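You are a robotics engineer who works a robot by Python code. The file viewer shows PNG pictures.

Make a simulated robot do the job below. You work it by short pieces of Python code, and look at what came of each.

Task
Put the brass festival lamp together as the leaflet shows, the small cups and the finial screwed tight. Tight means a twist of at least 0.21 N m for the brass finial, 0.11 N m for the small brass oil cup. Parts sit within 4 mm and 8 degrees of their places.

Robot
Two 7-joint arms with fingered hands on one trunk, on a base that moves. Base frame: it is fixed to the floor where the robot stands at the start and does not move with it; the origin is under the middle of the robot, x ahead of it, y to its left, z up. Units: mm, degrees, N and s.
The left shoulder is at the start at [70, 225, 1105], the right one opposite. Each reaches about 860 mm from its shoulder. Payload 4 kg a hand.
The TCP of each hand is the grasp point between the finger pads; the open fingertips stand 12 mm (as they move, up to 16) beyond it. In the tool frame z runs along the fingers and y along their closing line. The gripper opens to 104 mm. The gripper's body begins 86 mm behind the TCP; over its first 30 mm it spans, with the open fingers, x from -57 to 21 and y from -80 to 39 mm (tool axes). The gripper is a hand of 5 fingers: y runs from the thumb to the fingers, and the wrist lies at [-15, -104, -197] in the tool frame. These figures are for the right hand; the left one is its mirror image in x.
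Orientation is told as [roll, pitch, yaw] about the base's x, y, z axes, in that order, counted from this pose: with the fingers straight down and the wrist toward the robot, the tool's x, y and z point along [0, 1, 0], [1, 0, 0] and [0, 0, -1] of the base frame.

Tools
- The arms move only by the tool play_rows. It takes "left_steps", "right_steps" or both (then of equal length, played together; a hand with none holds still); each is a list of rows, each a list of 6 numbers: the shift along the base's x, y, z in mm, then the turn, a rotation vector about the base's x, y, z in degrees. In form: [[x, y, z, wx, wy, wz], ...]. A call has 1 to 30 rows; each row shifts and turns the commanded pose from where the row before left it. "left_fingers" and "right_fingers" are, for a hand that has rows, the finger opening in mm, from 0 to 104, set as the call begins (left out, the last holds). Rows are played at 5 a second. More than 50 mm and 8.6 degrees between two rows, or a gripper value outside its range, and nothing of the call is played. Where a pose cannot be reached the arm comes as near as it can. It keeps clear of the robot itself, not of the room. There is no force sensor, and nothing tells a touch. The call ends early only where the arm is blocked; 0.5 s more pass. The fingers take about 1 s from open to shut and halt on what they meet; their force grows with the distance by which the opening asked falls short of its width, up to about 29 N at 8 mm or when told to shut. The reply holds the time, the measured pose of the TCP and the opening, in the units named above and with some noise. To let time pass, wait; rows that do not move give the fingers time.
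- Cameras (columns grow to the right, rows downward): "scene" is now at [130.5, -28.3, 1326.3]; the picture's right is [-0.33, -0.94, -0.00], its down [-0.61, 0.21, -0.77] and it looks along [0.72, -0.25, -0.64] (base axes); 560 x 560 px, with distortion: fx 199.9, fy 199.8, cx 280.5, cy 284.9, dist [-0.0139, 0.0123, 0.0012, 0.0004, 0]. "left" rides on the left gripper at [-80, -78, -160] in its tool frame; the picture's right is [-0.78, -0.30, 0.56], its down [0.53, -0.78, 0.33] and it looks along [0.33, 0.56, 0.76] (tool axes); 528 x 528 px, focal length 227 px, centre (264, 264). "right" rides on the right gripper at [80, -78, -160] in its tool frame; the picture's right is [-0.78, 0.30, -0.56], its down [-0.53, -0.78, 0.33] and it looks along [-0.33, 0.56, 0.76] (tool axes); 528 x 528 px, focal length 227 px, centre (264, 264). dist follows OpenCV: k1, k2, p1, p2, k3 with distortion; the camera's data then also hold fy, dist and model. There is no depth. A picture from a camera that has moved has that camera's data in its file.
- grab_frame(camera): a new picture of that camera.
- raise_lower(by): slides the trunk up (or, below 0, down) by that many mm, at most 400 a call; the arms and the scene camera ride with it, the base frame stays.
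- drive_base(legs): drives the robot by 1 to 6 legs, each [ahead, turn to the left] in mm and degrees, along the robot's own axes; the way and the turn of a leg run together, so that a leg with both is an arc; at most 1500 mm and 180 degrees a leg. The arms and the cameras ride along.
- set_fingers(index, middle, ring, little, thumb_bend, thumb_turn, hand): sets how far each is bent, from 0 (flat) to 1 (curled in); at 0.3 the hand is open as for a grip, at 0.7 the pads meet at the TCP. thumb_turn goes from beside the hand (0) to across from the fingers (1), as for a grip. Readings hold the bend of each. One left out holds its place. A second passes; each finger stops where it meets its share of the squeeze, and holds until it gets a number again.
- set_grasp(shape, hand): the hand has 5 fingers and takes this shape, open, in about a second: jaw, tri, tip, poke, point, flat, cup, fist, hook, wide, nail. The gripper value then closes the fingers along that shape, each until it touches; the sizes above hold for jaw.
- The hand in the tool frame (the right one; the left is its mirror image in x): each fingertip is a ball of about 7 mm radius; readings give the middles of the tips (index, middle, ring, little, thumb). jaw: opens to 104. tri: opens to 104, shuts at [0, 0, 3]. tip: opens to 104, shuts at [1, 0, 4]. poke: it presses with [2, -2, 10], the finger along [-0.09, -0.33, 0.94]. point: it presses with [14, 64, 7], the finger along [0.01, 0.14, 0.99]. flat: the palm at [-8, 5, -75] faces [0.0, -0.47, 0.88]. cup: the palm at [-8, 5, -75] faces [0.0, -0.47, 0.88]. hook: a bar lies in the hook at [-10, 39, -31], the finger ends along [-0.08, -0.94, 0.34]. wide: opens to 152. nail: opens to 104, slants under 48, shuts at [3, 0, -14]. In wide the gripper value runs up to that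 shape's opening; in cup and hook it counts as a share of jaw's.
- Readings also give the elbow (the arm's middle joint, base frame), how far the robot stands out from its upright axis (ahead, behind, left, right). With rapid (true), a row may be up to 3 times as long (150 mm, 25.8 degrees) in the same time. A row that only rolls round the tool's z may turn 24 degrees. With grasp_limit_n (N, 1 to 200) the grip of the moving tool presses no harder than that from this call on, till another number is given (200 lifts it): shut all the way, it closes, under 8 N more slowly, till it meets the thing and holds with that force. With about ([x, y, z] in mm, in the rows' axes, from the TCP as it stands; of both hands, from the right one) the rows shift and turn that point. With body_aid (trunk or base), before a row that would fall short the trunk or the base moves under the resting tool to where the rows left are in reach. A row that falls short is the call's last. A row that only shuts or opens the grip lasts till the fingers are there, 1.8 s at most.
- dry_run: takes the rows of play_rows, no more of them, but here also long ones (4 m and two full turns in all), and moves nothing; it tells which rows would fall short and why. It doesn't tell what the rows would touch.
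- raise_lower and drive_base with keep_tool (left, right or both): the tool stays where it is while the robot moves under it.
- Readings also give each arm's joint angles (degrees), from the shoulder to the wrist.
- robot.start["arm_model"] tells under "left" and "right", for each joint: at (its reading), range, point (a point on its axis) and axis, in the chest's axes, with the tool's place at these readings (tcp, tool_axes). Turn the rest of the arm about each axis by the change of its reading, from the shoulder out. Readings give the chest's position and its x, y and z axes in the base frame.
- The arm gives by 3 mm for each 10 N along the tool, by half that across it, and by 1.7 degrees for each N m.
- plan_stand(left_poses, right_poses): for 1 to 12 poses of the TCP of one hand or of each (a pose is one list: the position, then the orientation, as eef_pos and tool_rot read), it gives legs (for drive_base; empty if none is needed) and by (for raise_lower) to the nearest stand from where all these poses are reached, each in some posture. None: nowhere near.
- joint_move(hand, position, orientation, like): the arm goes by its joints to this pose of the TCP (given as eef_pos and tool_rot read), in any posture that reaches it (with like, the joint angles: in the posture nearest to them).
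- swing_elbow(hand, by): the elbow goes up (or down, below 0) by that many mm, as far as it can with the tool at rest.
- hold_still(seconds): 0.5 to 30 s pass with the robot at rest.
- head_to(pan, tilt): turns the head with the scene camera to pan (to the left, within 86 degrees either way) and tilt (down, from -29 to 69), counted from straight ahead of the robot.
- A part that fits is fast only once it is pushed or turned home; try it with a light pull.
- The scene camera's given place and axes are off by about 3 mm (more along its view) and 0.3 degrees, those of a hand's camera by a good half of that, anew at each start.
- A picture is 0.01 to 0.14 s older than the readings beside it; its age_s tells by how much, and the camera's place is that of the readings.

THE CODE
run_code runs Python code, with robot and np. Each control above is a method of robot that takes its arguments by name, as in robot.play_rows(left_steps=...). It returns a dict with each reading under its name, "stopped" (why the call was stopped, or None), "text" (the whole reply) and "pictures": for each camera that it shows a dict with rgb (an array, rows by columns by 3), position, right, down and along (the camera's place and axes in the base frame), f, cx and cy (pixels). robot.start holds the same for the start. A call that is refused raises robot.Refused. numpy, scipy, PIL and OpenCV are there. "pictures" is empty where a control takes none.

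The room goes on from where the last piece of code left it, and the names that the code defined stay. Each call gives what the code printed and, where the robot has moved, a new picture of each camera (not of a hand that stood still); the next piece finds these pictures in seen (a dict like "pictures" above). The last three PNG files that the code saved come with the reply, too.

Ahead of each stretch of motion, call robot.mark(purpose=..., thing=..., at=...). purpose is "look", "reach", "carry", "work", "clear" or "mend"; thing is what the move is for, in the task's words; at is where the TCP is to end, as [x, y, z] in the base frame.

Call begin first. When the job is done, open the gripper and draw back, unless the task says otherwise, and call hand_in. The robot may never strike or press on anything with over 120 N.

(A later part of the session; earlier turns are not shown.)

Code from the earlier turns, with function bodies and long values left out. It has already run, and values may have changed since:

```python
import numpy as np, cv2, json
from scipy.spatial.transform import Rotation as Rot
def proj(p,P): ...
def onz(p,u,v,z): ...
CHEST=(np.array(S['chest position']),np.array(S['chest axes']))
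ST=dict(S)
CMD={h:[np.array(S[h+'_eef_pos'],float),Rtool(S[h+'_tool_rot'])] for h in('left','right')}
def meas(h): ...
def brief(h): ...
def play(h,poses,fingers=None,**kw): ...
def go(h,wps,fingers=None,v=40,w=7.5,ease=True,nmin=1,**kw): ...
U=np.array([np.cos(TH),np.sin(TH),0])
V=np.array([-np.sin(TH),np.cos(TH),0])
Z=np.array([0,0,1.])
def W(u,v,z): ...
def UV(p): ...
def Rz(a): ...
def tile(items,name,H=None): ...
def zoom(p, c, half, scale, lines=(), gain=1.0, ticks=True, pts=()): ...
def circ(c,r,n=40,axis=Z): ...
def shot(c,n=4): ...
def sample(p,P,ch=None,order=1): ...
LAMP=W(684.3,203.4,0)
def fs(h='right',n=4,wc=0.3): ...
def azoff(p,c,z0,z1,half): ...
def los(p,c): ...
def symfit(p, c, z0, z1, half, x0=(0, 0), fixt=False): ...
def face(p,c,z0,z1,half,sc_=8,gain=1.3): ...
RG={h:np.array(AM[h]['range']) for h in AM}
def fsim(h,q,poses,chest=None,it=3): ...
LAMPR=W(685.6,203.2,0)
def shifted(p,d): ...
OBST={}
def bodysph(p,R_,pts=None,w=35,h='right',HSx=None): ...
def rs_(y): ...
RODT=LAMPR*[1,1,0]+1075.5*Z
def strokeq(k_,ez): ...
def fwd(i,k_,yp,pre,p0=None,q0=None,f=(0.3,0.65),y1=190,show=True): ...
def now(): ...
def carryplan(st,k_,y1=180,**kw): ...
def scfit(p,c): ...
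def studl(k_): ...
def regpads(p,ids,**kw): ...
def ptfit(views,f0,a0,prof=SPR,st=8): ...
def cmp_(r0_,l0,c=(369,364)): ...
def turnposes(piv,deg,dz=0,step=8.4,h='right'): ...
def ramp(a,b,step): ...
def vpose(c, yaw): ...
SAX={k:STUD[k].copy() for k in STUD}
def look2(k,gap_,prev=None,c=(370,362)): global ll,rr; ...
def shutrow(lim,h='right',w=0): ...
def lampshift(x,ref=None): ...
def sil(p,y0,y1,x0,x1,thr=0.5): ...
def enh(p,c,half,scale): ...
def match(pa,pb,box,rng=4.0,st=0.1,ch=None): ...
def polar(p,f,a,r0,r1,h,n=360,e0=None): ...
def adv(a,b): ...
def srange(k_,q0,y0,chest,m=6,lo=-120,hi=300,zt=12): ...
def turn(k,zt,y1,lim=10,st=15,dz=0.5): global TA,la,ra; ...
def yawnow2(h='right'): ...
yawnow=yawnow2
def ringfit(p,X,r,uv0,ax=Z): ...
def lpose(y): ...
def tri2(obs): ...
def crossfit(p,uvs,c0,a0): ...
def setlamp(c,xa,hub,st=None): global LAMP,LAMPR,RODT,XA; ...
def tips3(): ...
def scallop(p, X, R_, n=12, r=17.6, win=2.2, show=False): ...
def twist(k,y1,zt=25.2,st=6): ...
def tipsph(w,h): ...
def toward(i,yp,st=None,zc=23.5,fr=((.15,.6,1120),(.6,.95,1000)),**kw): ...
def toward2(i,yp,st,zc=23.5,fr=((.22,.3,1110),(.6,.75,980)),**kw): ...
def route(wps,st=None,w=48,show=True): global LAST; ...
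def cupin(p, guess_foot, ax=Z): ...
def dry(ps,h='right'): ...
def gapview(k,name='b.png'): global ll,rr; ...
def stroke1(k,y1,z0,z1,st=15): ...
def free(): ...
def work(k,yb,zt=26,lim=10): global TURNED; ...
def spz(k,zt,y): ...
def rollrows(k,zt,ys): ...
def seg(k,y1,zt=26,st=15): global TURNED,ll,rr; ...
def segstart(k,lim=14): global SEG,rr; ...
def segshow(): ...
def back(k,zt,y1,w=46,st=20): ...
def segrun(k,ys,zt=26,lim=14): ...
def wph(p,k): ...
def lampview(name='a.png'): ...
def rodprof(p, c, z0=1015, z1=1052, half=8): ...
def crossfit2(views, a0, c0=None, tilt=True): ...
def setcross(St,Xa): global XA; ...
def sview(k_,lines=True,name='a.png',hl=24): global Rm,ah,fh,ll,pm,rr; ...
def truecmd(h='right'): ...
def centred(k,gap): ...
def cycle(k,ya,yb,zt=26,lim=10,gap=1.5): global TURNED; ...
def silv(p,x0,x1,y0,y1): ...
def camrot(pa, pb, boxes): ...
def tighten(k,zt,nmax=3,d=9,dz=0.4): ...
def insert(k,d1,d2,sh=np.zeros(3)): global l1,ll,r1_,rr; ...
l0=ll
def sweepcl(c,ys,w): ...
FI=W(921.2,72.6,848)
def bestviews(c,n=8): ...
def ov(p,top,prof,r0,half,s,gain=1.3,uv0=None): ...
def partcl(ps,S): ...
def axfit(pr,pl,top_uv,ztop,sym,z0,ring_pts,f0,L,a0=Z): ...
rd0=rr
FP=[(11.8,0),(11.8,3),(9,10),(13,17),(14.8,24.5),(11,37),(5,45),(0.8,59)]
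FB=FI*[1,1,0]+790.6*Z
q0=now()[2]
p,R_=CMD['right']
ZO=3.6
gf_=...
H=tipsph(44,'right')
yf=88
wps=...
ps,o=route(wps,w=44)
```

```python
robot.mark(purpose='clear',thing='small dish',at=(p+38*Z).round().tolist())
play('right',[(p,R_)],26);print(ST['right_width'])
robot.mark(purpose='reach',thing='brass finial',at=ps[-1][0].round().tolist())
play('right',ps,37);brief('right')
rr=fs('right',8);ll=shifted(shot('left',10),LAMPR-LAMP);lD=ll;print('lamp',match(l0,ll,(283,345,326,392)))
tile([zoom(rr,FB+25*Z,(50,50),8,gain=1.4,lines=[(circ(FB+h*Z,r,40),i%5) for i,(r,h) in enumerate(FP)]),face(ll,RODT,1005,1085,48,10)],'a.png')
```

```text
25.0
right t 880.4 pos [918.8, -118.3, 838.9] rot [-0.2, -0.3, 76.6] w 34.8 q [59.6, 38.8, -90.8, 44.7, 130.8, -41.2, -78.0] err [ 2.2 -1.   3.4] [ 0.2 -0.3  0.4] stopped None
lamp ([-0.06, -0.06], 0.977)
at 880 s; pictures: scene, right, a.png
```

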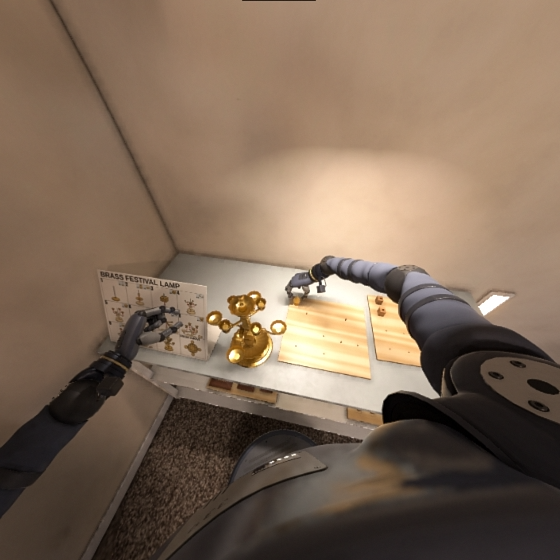

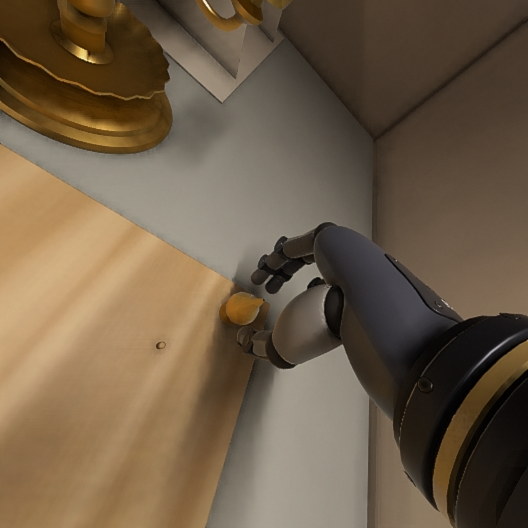

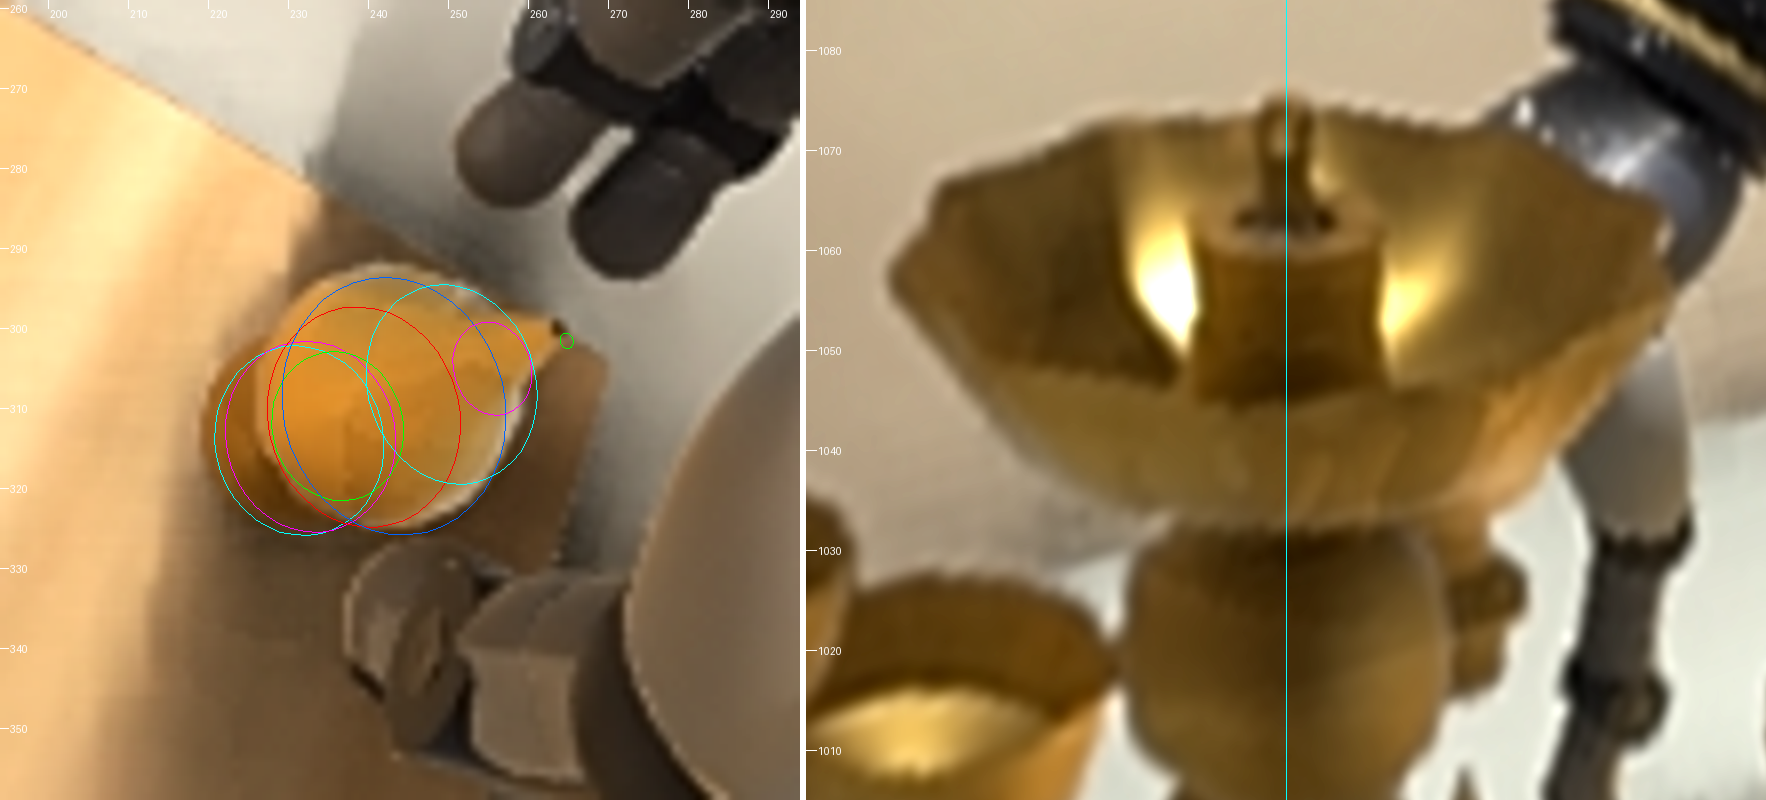

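```python
pm,Rm=rr['tool'];pc,R_=CMD['right']
Xt=onz(rr,263.6,300.2,849.6);Xb=onz(rr,241.9,308.5,815.1);Xf=onz(rr,230.0,312.8,790.6);print(UV(Xt),UV(Xb),UV(Xf),UV(pm))
Xc=(Xt+Xb+Xf)/3;FB=Xc*[1,1,0]+790.6*Z
tg=pc+(FB+(23+3.5)*Z-pm);print(UV(tg-pc))
robot.mark(purpose='reach',thing='brass finial',at=tg.round().tolist())
go('right',[(tg+10*Z,R_,8),(tg,R_,6)],44,ease=False)
rr=fs('right',8);pm,Rm=rr['tool'];print('in tool',Rm.T@(FB-pm),tips3().tolist())
tile([zoom(rr,(258,305),(45,45),9,gain=1.5,lines=[(circ(FB+h*Z,r,40),i%5) for i,(r,h) in enumerate(FP)])],'a.png')
```

```text
[919.7  73.1 849.6] [919.1  72.5 815.1] [919.1  72.7 790.6] [923.4  72.5 838. ]
[ -4.1   0.3 -20.9]
right t 881.6 pos [914.3, -116.5, 818.0] rot [-0.3, -0.3, 76.5] w 42.1 q [56.9, 36.4, -88.8, 40.7, 131.3, -41.2, -81.0] err [ 1.7 -0.3  3.4] [ 0.2 -0.4  0.3] stopped None
in tool [-0.6  0.2 26.3] [[8.9, 28.9, 4.2], [-7.5, 29.5, 4.5], [-0.7, -30.0, 2.6]]
at 882 s; pictures: scene, right, a.png
```

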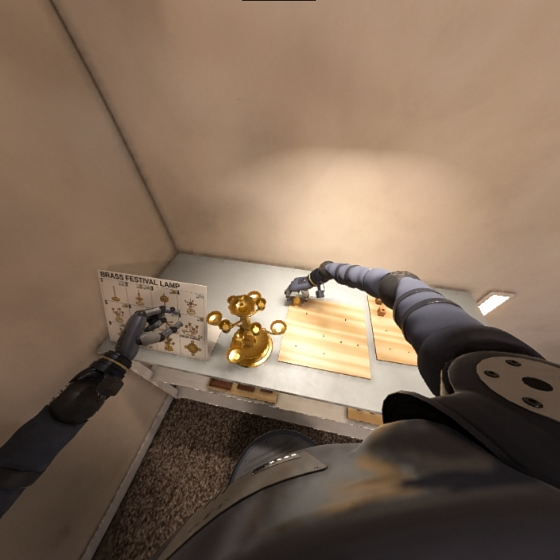

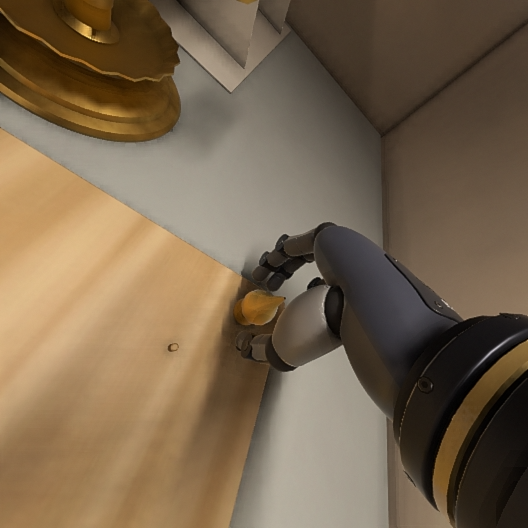

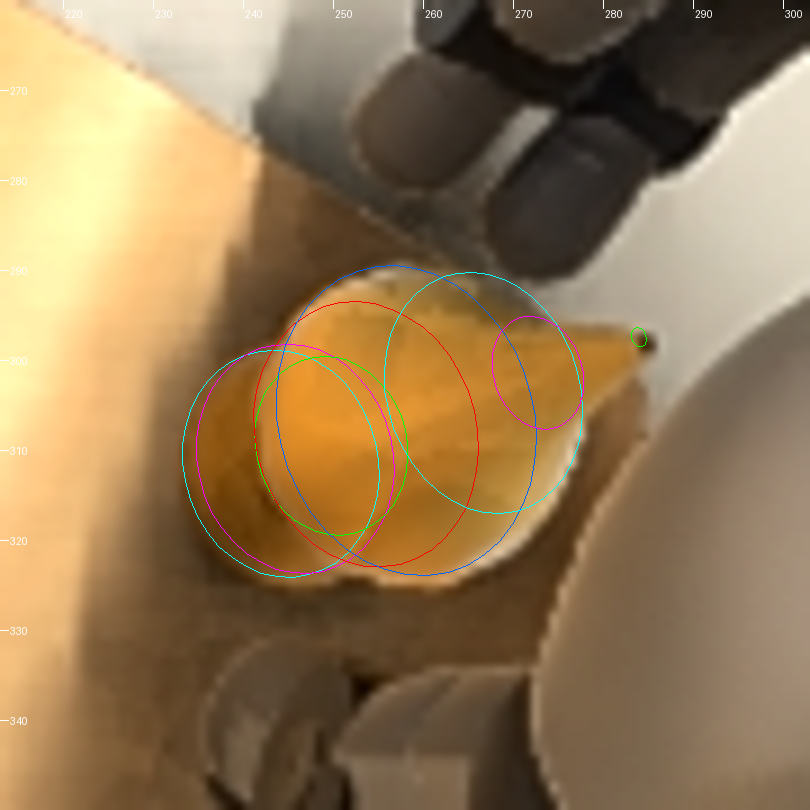

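```python
rf0=rr
p,R_=CMD['right'];p=p-1.0*R_[:,0]-0.5*Z
play('right',[(p,R_)]*4,0,grasp_limit_n=11)
rr=fs('right',8);pm,Rm=rr['tool'];print(UV(pm),tips3().tolist(),ST['right_width'],Rm.T@(FB-pm))
tile([zoom(rr,(258,305),(45,45),9,gain=1.5,lines=[(circ(FB+h*Z,r,40),i%5) for i,(r,h) in enumerate(FP)])],'a.png')
hov=RODT+(9+26-ZO)*Z
first=[(p+z*Z,R_) for z in (3,8,15,30)]
wps=[vpose(W(885,85,975),98),vpose(W(760,165,1105),132),vpose(hov+7*Z-12*V+18*U,146),vpose(hov,150)+(12,)]
ps,o=route(wps,st=(first[-1][0],R_,now()[2]),w=28);ps=first+ps;print(partcl(ps,[(0,0,3,15),(0,0,15,12)]));dry(ps)
```

```text
[920.1  72.5 815.9] [[8.4, 18.3, 4.0], [-8.8, 18.2, 3.9], [-0.4, -20.0, 2.9]] 21.8 [ 1.   0.1 25.3]
[913.  75. 864.] 89 [ 63.  43. -93.  53. 127. -40. -72.] [ 721. -206. 1213.] 0.0
[881.  87. 979.] 99 [ 77.  52. -97.  73. 121. -48. -62.] [ 731. -243. 1279.] 0.0
[ 805.  137. 1059.] 120 [ 85.  49. -96.  84. 121. -59. -63.] [ 739. -223. 1310.] 0.0
[ 719.  195. 1111.] 142 [ 90.  38. -94.  87. 124. -69. -67.] [ 748. -161. 1329.] 0.0
[ 684.  220. 1107.] 150 [ 89.  32. -93.  86. 124. -71. -70.] [ 747. -127. 1326.] 0.0
[ 684.  220. 1107.] 150 [ 89.  32. -93.  86. 124. -71. -70.] [ 747. -127. 1326.] 0.0
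[[121. 112. 103. 101.  86.  62.  50.  55.  45.  33.  28.  28.  26.]
 [234. 243. 254. 266. 263. 264. 267. 266. 263. 247. 236. 228. 224.]] max joint step 8.0
[177. 177. 179. 182. 175. 150. 132. 120.  99.  78.  57.  51.  47.  26.  15.   7.   5.]
every row is in reach
at 883 s; pictures: scene, right, a.png
```

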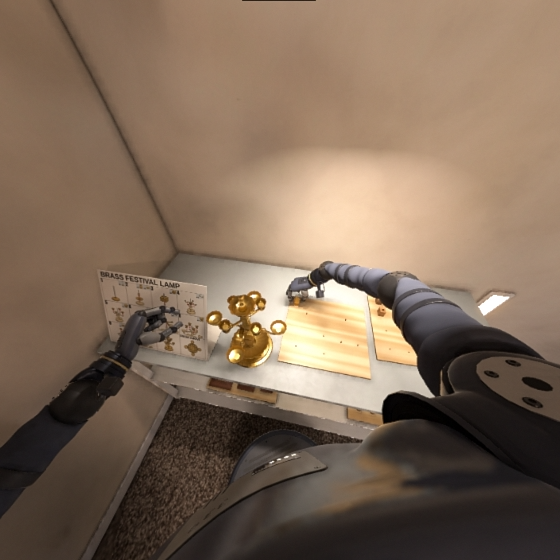

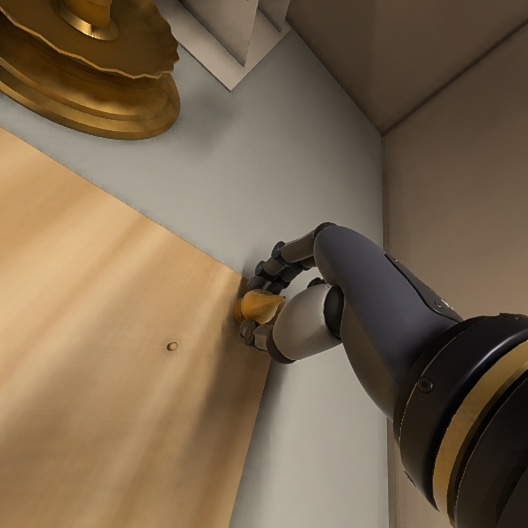

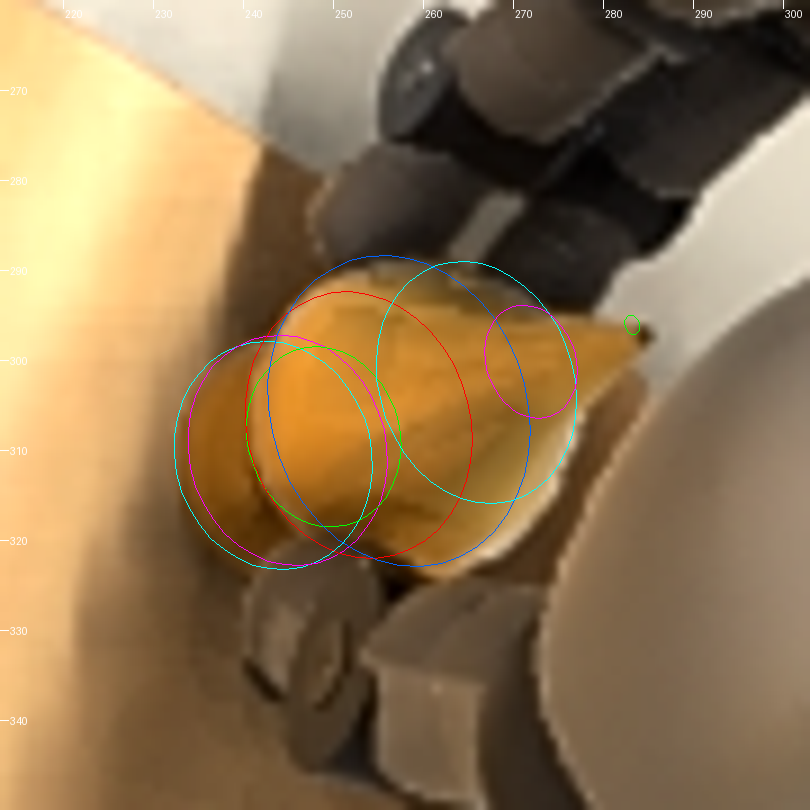

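```python
rf1=rr
robot.mark(purpose='carry',thing='brass finial',at=hov.round().tolist())
play('right',ps);brief('right');print(tips3().tolist())
rr=fs('right',8);ll=shifted(shot('left',10),LAMPR-LAMP);pm,Rm=rr['tool']
fh=pm+Rm@np.array([0,0,25.5]);ah=-Rm[:,2]
tile([zoom(rr,(252,308),(45,45),9,gain=1.8,lines=[(circ(fh+h*ah,r,40,ah),i%5) for i,(r,h) in enumerate(FP)]+[(np.array([RODT,RODT-250*Z]),1)]),face(ll,RODT,1050,1150,40,8)],'a.png')
```

```text
right t 886.8 pos [716.8, 74.0, 1111.3] rot [0.0, -0.3, 138.3] w 20.3 q [90.0, 32.0, -94.9, 86.3, 125.4, -70.1, -71.0] err [ 2.  -1.1  4.4] [0.2 0.2 0.1] stopped None
[[9.3, 17.2, 4.2], [-8.8, 18.2, 3.9], [-0.9, -19.3, 3.4]]
at 887 s; pictures: scene, right, a.png
```

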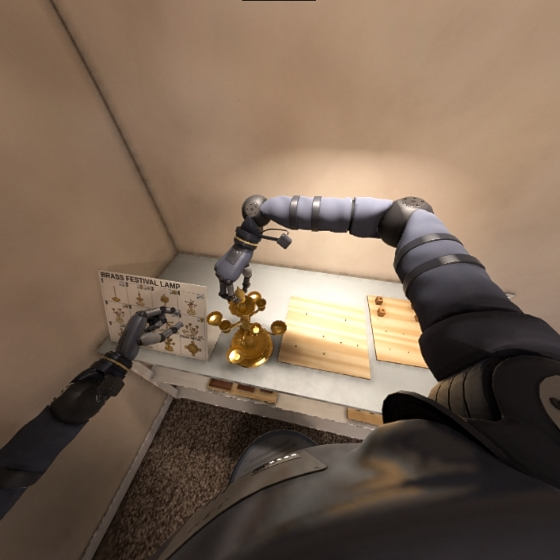

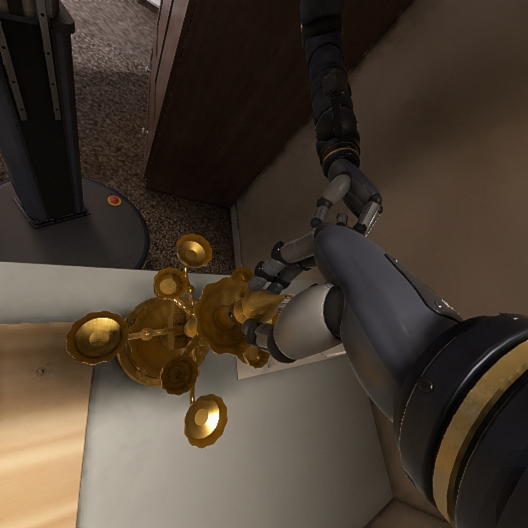

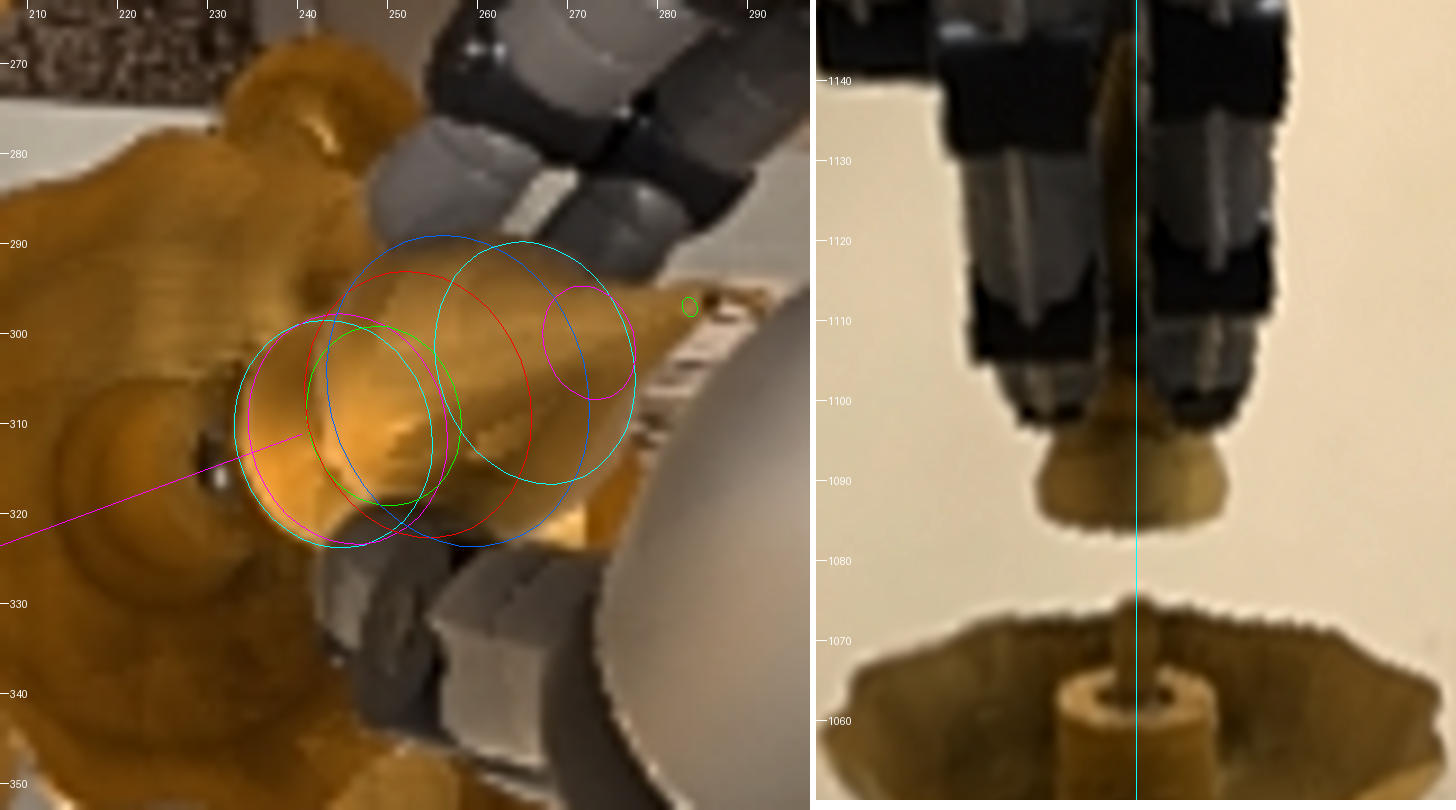

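```python
d,e=los(rr,RODT);dl,el=los(ll,RODT);print(UV(e),UV(el))
print(symfit(ll,RODT,1082,1095,16,fixt=True),azoff(ll,RODT,1048,1058,14))
print('tip',(onz(rr,285.6,296.3,fh[2]+60)-RODT)@e,'model foot',(fh-RODT)@e,UV(fh-RODT))
tile([face(rr,RODT,1000,1160,45,5.5,gain=1.9),face(rr,RODT,1025,1105,20,11,gain=2.2)],'a.png')
```

```text
[1.  0.3 0. ] [-0.4 -0.9  0. ]
([-0.67, -0.39], np.float64(0.0033)) [(-13.9, 0.47), (-13.2, 0.46), (-9.9, 1.99), (-8.1, 0.64), (-4.7, 0.28), (0.2, 0.27), (2.8, 0.41), (4.6, 0.52), (8.9, 0.95), (10.4, 1.24), (10.8, 1.27)]
tip 1.0650985007613363 model foot 0.9510115668389891 [ 1.2 -0.7  8.7]
at 887 s; pictures: a.png
```

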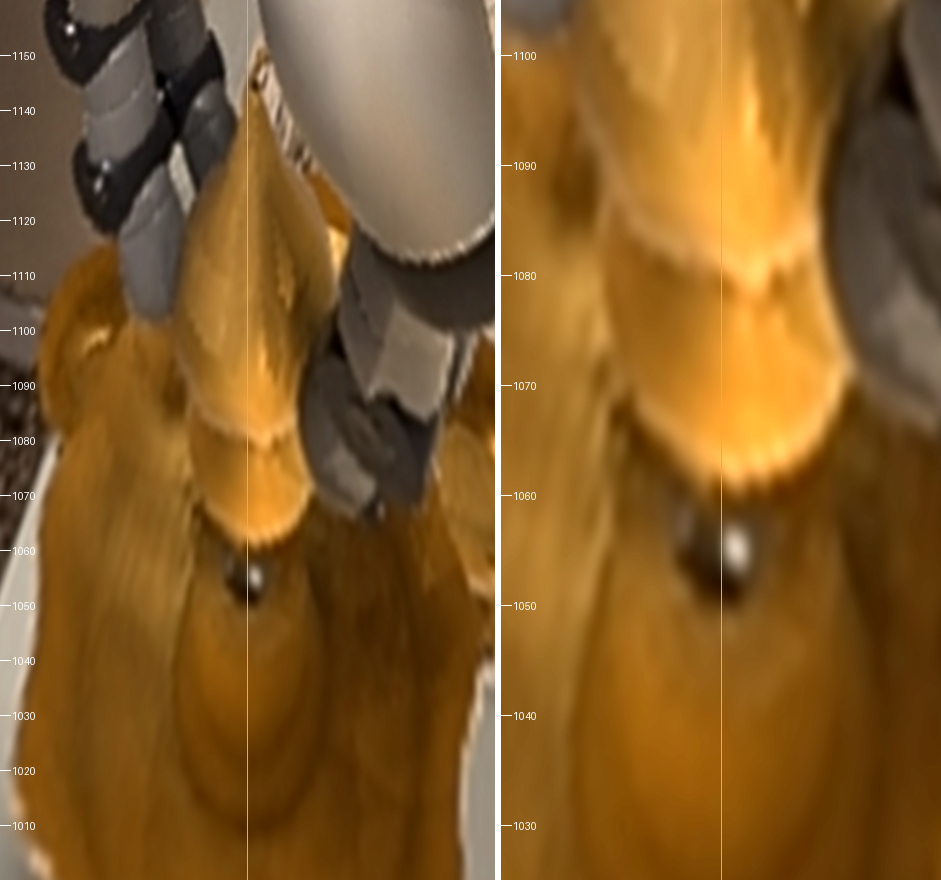

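```python
def fview(name='a.png'):
    global rr,ll,pm,Rm
    rr=fs('right',6);ll=shifted(shot('left',10),LAMPR-LAMP);pm,Rm=rr['tool']
    print('t',ST['t'],'tcp',UV(pm-RODT),'cmd',UV(CMD['right'][0]-RODT),tips3().tolist(),ST['right_width'],'lamp',match(l0,ll,(283,345,326,392)))
    tile([zoom(rr,(255,308),(45,45),8,gain=1.8),face(ll,RODT,1040,1112,30,11,gain=1.6)],name)
p,R_=CMD['right'];p=p-0.9*U-0.15*V;rf2=rr
robot.mark(purpose='carry',thing='brass finial',at=(p-21*Z).round().tolist())
go('right',[(p-7*Z,R_,4),(p-15.5*Z,R_,2.2)],ease=False)
fview();print(match(rf2,rr,(236,292,276,320),3))
```

```text
right t 888.3 pos [715.1, 74.4, 1095.1] rot [0.0, -0.4, 138.2] w 19.5 q [88.3, 31.9, -95.1, 86.1, 124.3, -69.0, -71.6] err [ 1.2 -0.8  3.7] [0.3 0.3 0. ] stopped None
t 888.3 tcp [ 0.2 -0.5 18.3] cmd [-0.9 -0.1 15.9] [[9.3, 17.2, 4.2], [-8.8, 18.2, 3.9], [-0.9, -19.3, 3.4]] 19.5 lamp ([0.06, -0.06], 0.995)
([-0.5, -0.25], 0.719)
at 888 s; pictures: scene, right, a.png
```

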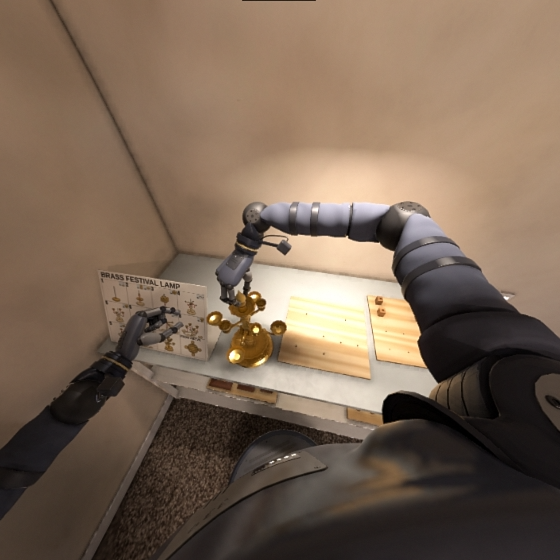

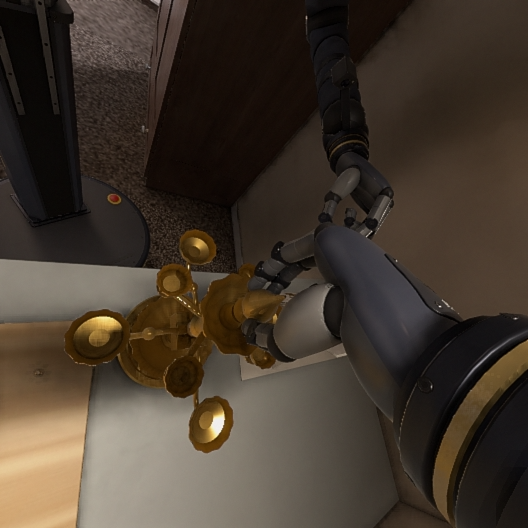

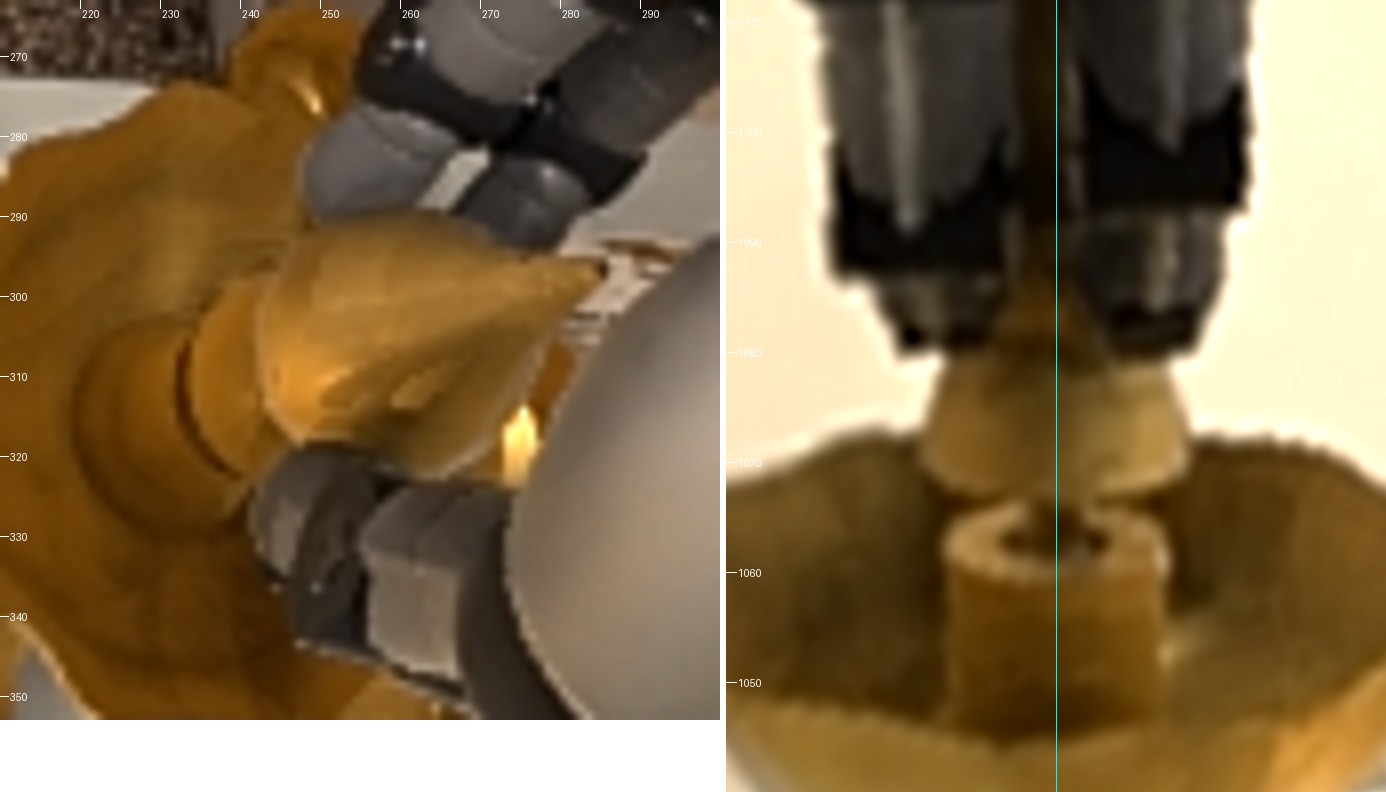

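```python
lf3=ll;rf3=rr
def fz(p):
    # height of the lower front edge of the finial's base and of the boss's upper front edge, in the left view
    d,e=los(p,RODT);zs=np.arange(1054,1080,0.1);s=np.linspace(-5,5,15);P=RODT*[1,1,0]+s[None,:,None]*e+zs[:,None,None]*Z
    g=sample(p,P).mean(1).sum(1);return zs,g
p,R_=CMD['right']
go('right',[(p-5.5*Z,R_)],v=1.4,ease=False)
fview()
for q in (lf3,ll):
    zs,g=fz(q);print(np.c_[zs,g][::8].round().astype(int).T.tolist())
```

```text
right t 889.4 pos [714.5, 75.1, 1089.7] rot [-0.2, -0.3, 138.4] w 19.2 q [87.8, 31.8, -95.1, 86.0, 124.0, -68.7, -71.8] err [ 0.6 -0.1  3.8] [0.3 0.1 0.2] stopped None
t 889.4 tcp [ 0.  -0.5 13.2] cmd [-0.9 -0.1 10.4] [[9.3, 17.2, 4.2], [-8.8, 18.2, 3.9], [-1.3, -18.6, 3.2]] 19.2 lamp ([0.0, -0.06], 0.995)
[[1054, 1055, 1056, 1056, 1057, 1058, 1059, 1060, 1060, 1061, 1062, 1063, 1064, 1064, 1065, 1066, 1067, 1068, 1068, 1069, 1070, 1071, 1072, 1072, 1073, 1074, 1075, 1076, 1076, 1077, 1078, 1079, 1080], [95, 97, 102, 112, 117, 120, 132, 156, 167, 146, 109, 86, 98, 125, 142, 137, 135, 148, 146, 145, 140, 142, 141, 139, 136, 131, 125, 119, 113, 106, 91, 78, 67]]
[[1054, 1055, 1056, 1056, 1057, 1058, 1059, 1060, 1060, 1061, 1062, 1063, 1064, 1064, 1065, 1066, 1067, 1068, 1068, 1069, 1070, 1071, 1072, 1072, 1073, 1074, 1075, 1076, 1076, 1077, 1078, 1079, 1080], [97, 99, 105, 113, 111, 103, 101, 102, 101, 96, 107, 131, 148, 158, 159, 156, 154, 153, 152, 151, 146, 142, 140, 137, 121, 103, 90, 79, 71, 69, 70, 70, 70]]
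at 889 s; pictures: scene, right, a.png
```

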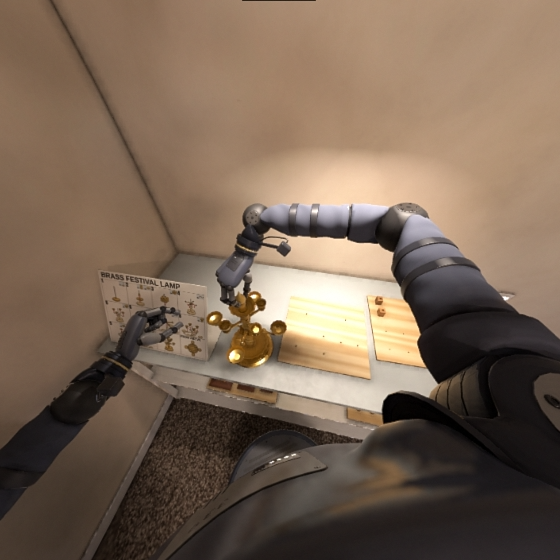

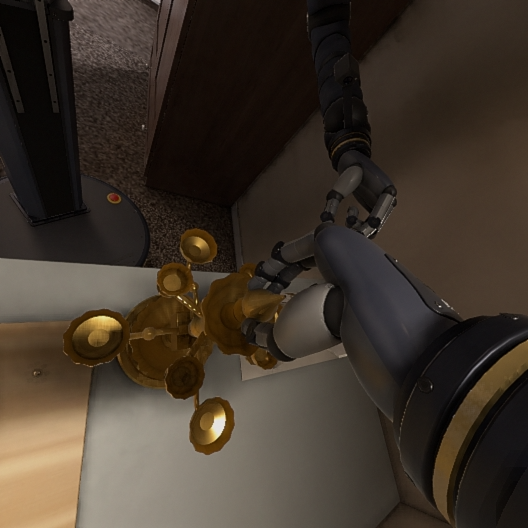

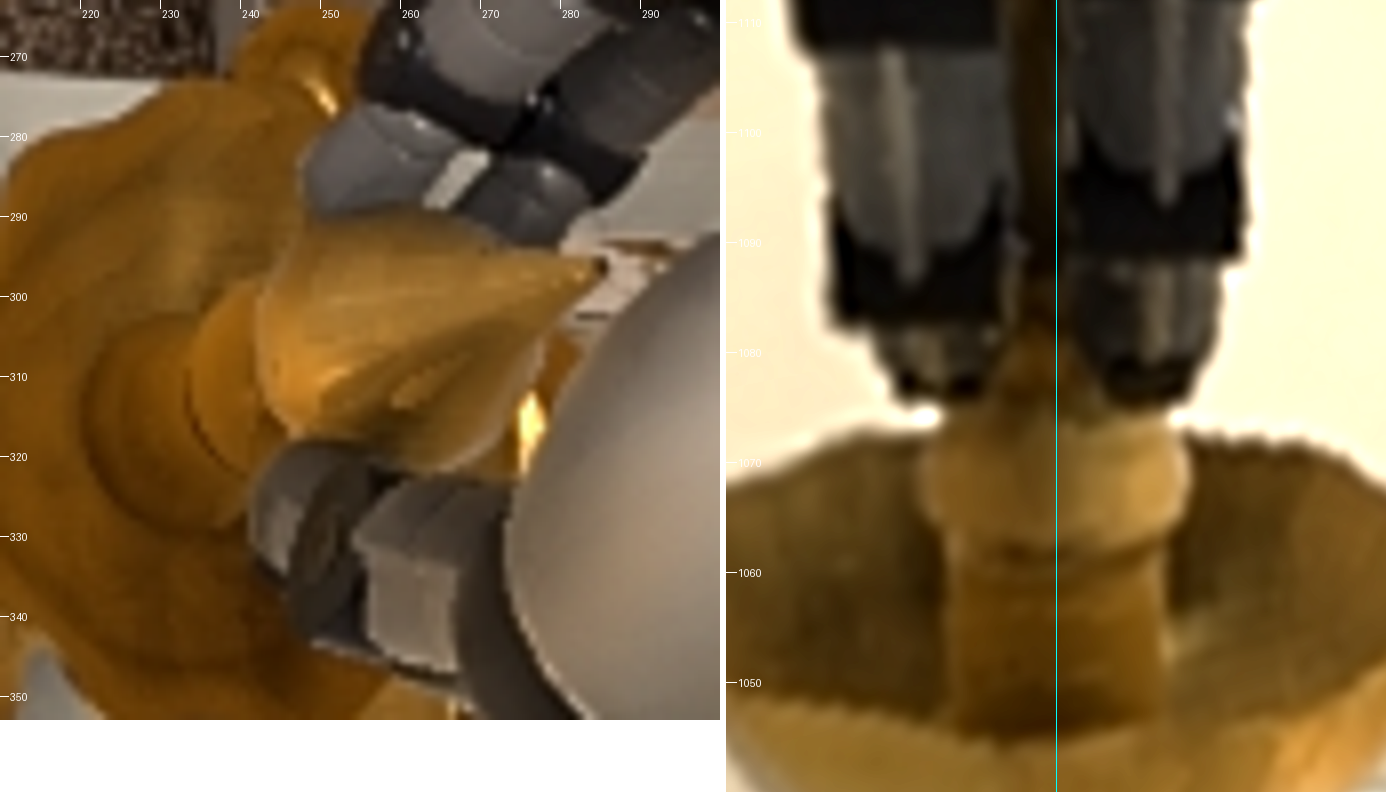

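```python
p,R_=CMD['right'];kf='FIN';SAX[kf]=p*[1,1,0]+1062.5*Z;zt0=p[2]-1062.5;print(zt0,sweepcl(SAX[kf]+(zt0-2+ZO)*Z,range(-10,241,50),46))
ps=[vpose(SAX[kf]+(zt0-0.9)*Z,150),vpose(SAX[kf]+(zt0-1.8)*Z,146)]+[vpose(SAX[kf]+(zt0-1.8-0.5*(146-y)/146)*Z,y) for y in ramp(146,0,15)]
if dry(ps):
    robot.mark(purpose='work',thing='brass finial',at=ps[-1][0].round().tolist())
    lf4=ll;play('right',ps);TURNED=150
    fview();print(ST['right_joint angles']);zs,g=fz(ll);print(np.c_[zs,g][::5][:26].round(1).T.tolist())
```

```text
23.40000000000009 [(-10, np.float64(15.4), 40, 142), (40, np.float64(15.1), 40, 124), (90, np.float64(15.7), 40, 125), (140, np.float64(15.2), 40, 131), (190, np.float64(15.0), 40, 140), (240, np.float64(15.4), 40, 122)]
every row is in reach
t 892.4 tcp [-0.4  0.2 12.1] cmd [-0.9 -0.1  8.1] [[8.9, 16.0, 2.7], [-8.8, 16.9, 3.8], [-1.3, -19.4, 3.0]] 19.9 lamp ([0.19, -0.19], 0.984)
[95.3, 18.8, -104.2, 111.5, 59.6, -98.7, 126.0]
[[1054.0, 1054.5, 1055.0, 1055.5, 1056.0, 1056.5, 1057.0, 1057.5, 1058.0, 1058.5, 1059.0, 1059.5, 1060.0, 1060.5, 1061.0, 1061.5, 1062.0, 1062.5, 1063.0, 1063.5, 1064.0, 1064.5, 1065.0, 1065.5, 1066.0, 1066.5], [97.5, 98.7, 100.1, 103.3, 107.7, 110.0, 107.1, 101.9, 97.7, 96.3, 97.4, 100.9, 103.6, 104.0, 104.1, 107.9, 116.0, 124.4, 131.3, 139.1, 147.3, 153.0, 155.0, 155.1, 155.2, 155.7]]
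at 892 s; pictures: scene, right, a.png
```

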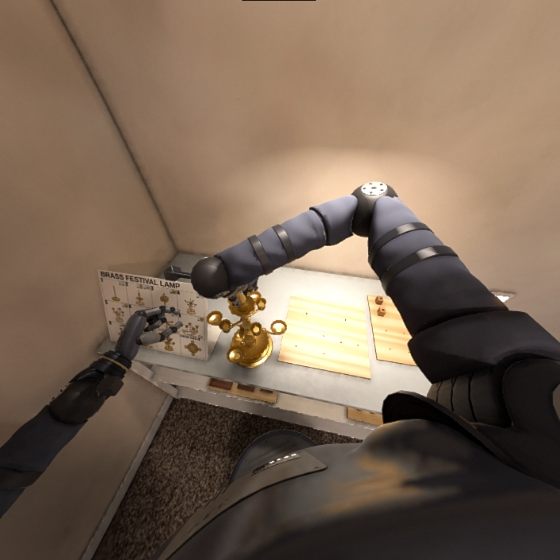

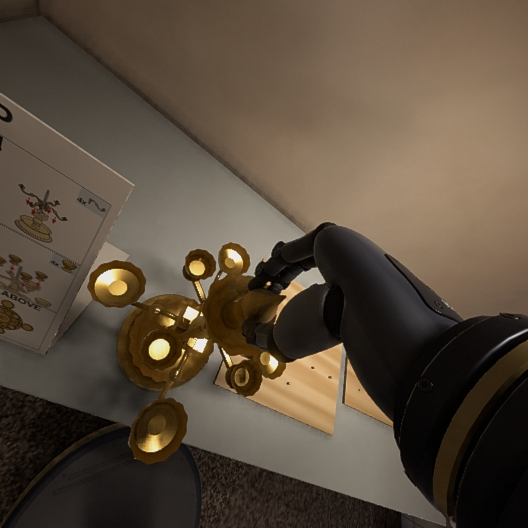

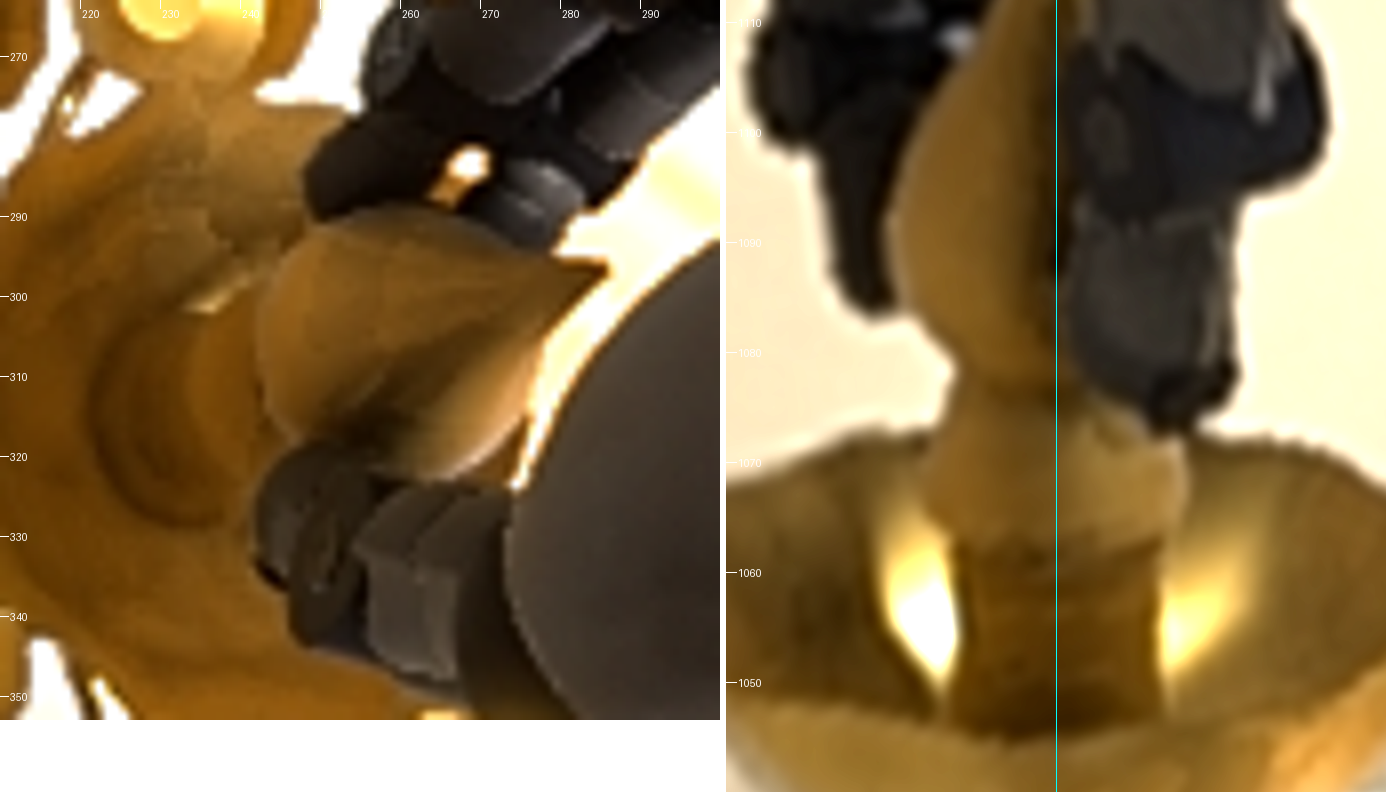

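```python
def rect(p,s0,s1,z0,z1,st=0.1):
    d,e=los(p,RODT);zs=np.arange(z0,z1,st);s=np.arange(s0,s1,st);P=RODT*[1,1,0]+s[None,:,None]*e+zs[:,None,None]*Z
    return sample(p,P)
def rshift(pa,pb,s0,s1,z0,z1,ch=2,m=3.0):
    A=rect(pa,s0,s1,z0,z1)[...,ch].astype(np.float32);B=rect(pb,s0-m,s1+m,z0-m-2,z1+m)[...,ch].astype(np.float32)
    r=cv2.matchTemplate(B,A,cv2.TM_CCOEFF_NORMED);iy,ix=np.unravel_index(r.argmax(),r.shape);return round(ix*.1-m,2),round(iy*.1-m-2,2),round(float(r.max()),3)
def lag():return round(float(np.degrees(Rot.from_matrix(meas('right')[1]@CMD['right'][1].T).as_rotvec())[2]),2)
def fback(zt,y1,w=46):
    y0=yawnow();ps=[spz(kf,zt,y0)]+rollrows(kf,zt,ramp(y0,y1,20))
    if not dry(ps):return False
    robot.mark(purpose='reach',thing='brass finial',at=ps[-1][0].round().tolist())
    play('right',ps,w);return not ST['stopped']
import cv2
FH=[ll];lF0=ll
if fback(26.8,225):
    fview('b.png');FO=[ll];rF=rr
    tip=RODT*[1,1,0]+(1066.3+60)*Z;print('tip px model',proj(rr,tip),ST['right_joint angles'])
```

```text
every row is in reach
t 896.0 tcp [ 0.8 -1.  16.3] cmd [-0.9 -0.1 13.8] [[9.4, 30.0, 3.3], [-8.6, 29.8, 3.6], [0.0, -30.3, 2.5]] 46.6 lamp ([-0.25, 0.06], 0.816)
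tip px model [285.9 297.7] [90.9, 8.9, -99.7, 63.5, 120.5, -109.5, -135.7]
at 896 s; pictures: scene, right, b.png
```

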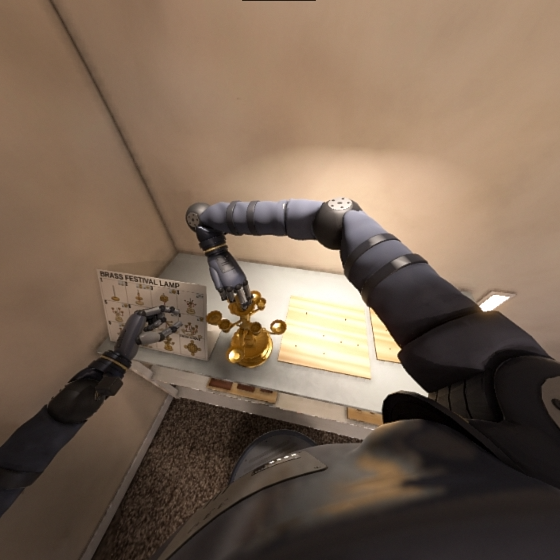

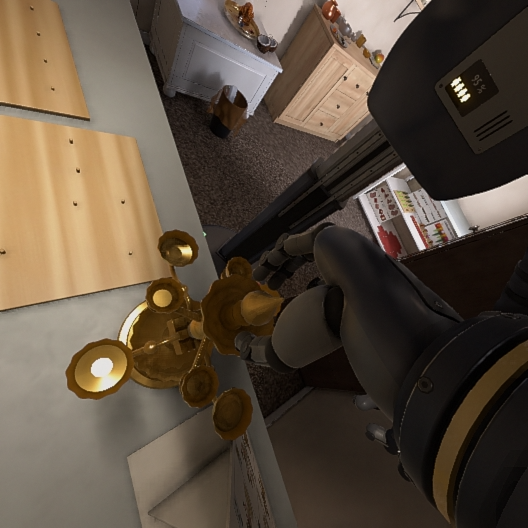

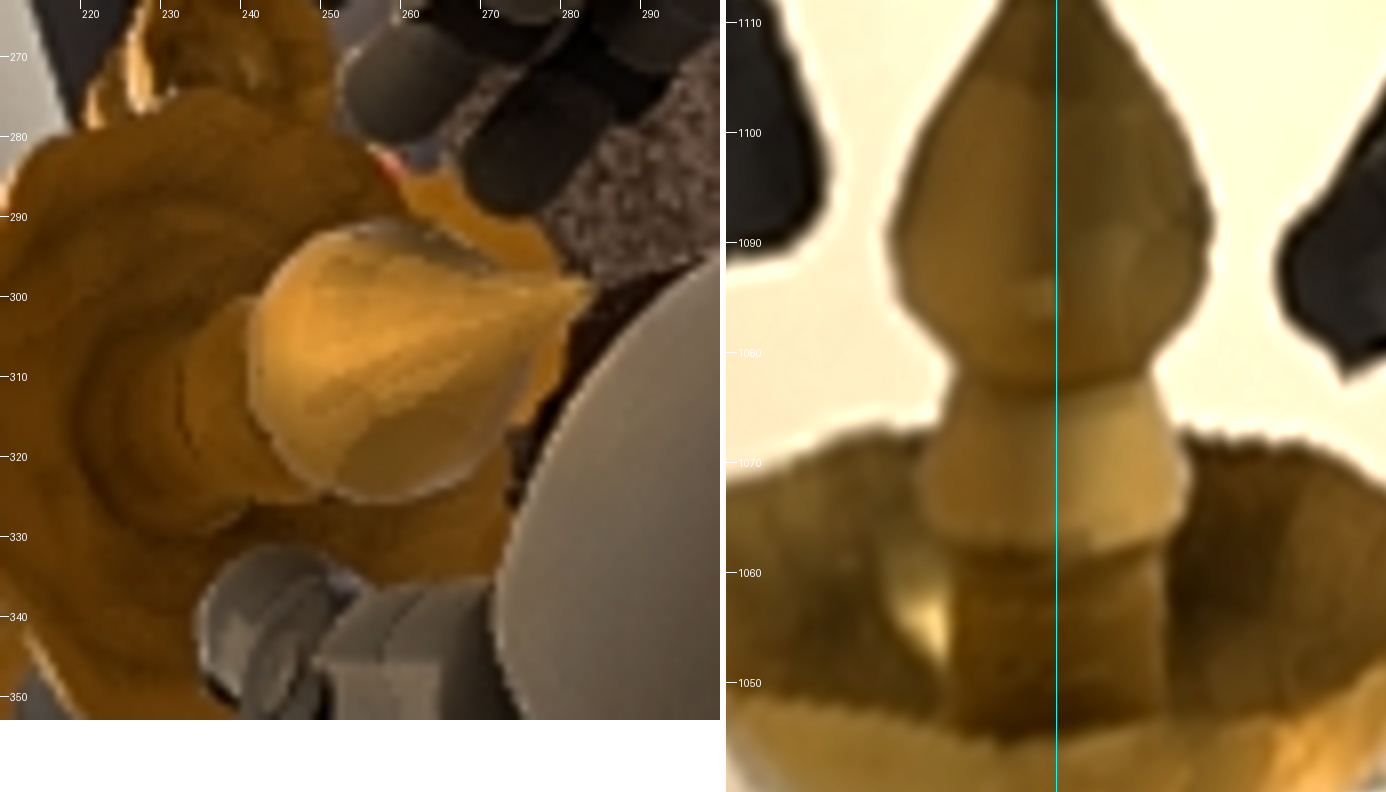

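```python
def fstroke(zt,y1=0,lim=10):
    global TURNED,rr,ll
    y0=yawnow();robot.mark(purpose='work',thing='brass finial',at=CMD['right'][0].round().tolist())
    shutrow(lim);t0=tips3().tolist()
    ps=[vpose(SAX[kf]+(zt-0.5*(y0-y)/225)*Z,y) for y in ramp(y0,y1,15)]
    if not dry(ps):return False
    play('right',ps);TURNED+=y0-y1;ll=shifted(shot('left',8),LAMPR-LAMP);FH.append(ll)
    print('  turned',TURNED,'t',ST['t'],t0,tips3().tolist(),ST['right_width'],'lag',lag(),'off',UV(meas('right')[0]-CMD['right'][0]),'lamp',match(l0,ll,(283,345,326,392)))
    return free() or (abs(tips3()[2][0])<2.4 and ST['right_width']>17)
def fheight():
    global rr,ll
    rr=fs('right',4);ll=shifted(shot('left',12),LAMPR-LAMP);FO.append(ll)
    a=rshift(FO[0],ll,-17,17,1076,1112);b=rshift(FO[0],ll,-34,-18,1060,1078);print('  finial',a,'dish',b,'sunk',round(b[1]-a[1],2),'per turn',round((b[1]-a[1])/(TURNED-150)*360,2));return b[1]-a[1]
SAX[kf]=SAX[kf]+0.0*U
if fstroke(26.8) and fback(26.3,225):
    fheight();tile([zoom(rr,(255,308),(45,45),8,gain=1.8),face(ll,RODT,1040,1112,30,11,gain=1.6)],'b.png')
```

```text
every row is in reach
  turned 375.0 t 901.3 [[9.1, 18.2, 4.9], [-8.8, 17.5, 4.5], [0.2, -21.4, 2.5]] [[10.5, 16.8, 3.4], [-9.0, 16.8, 3.6], [-0.3, -20.1, 3.5]] 22.7 lag -0.3 off [1.4 1.7 5.3] lamp ([0.44, -0.25], 0.985)
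every row is in reach
  finial (np.float64(1.0), np.float64(-2.5), 0.998) dish (np.float64(1.2), np.float64(-2.0), 0.999) sunk 0.5 per turn 0.8
at 906 s; pictures: scene, b.png
```

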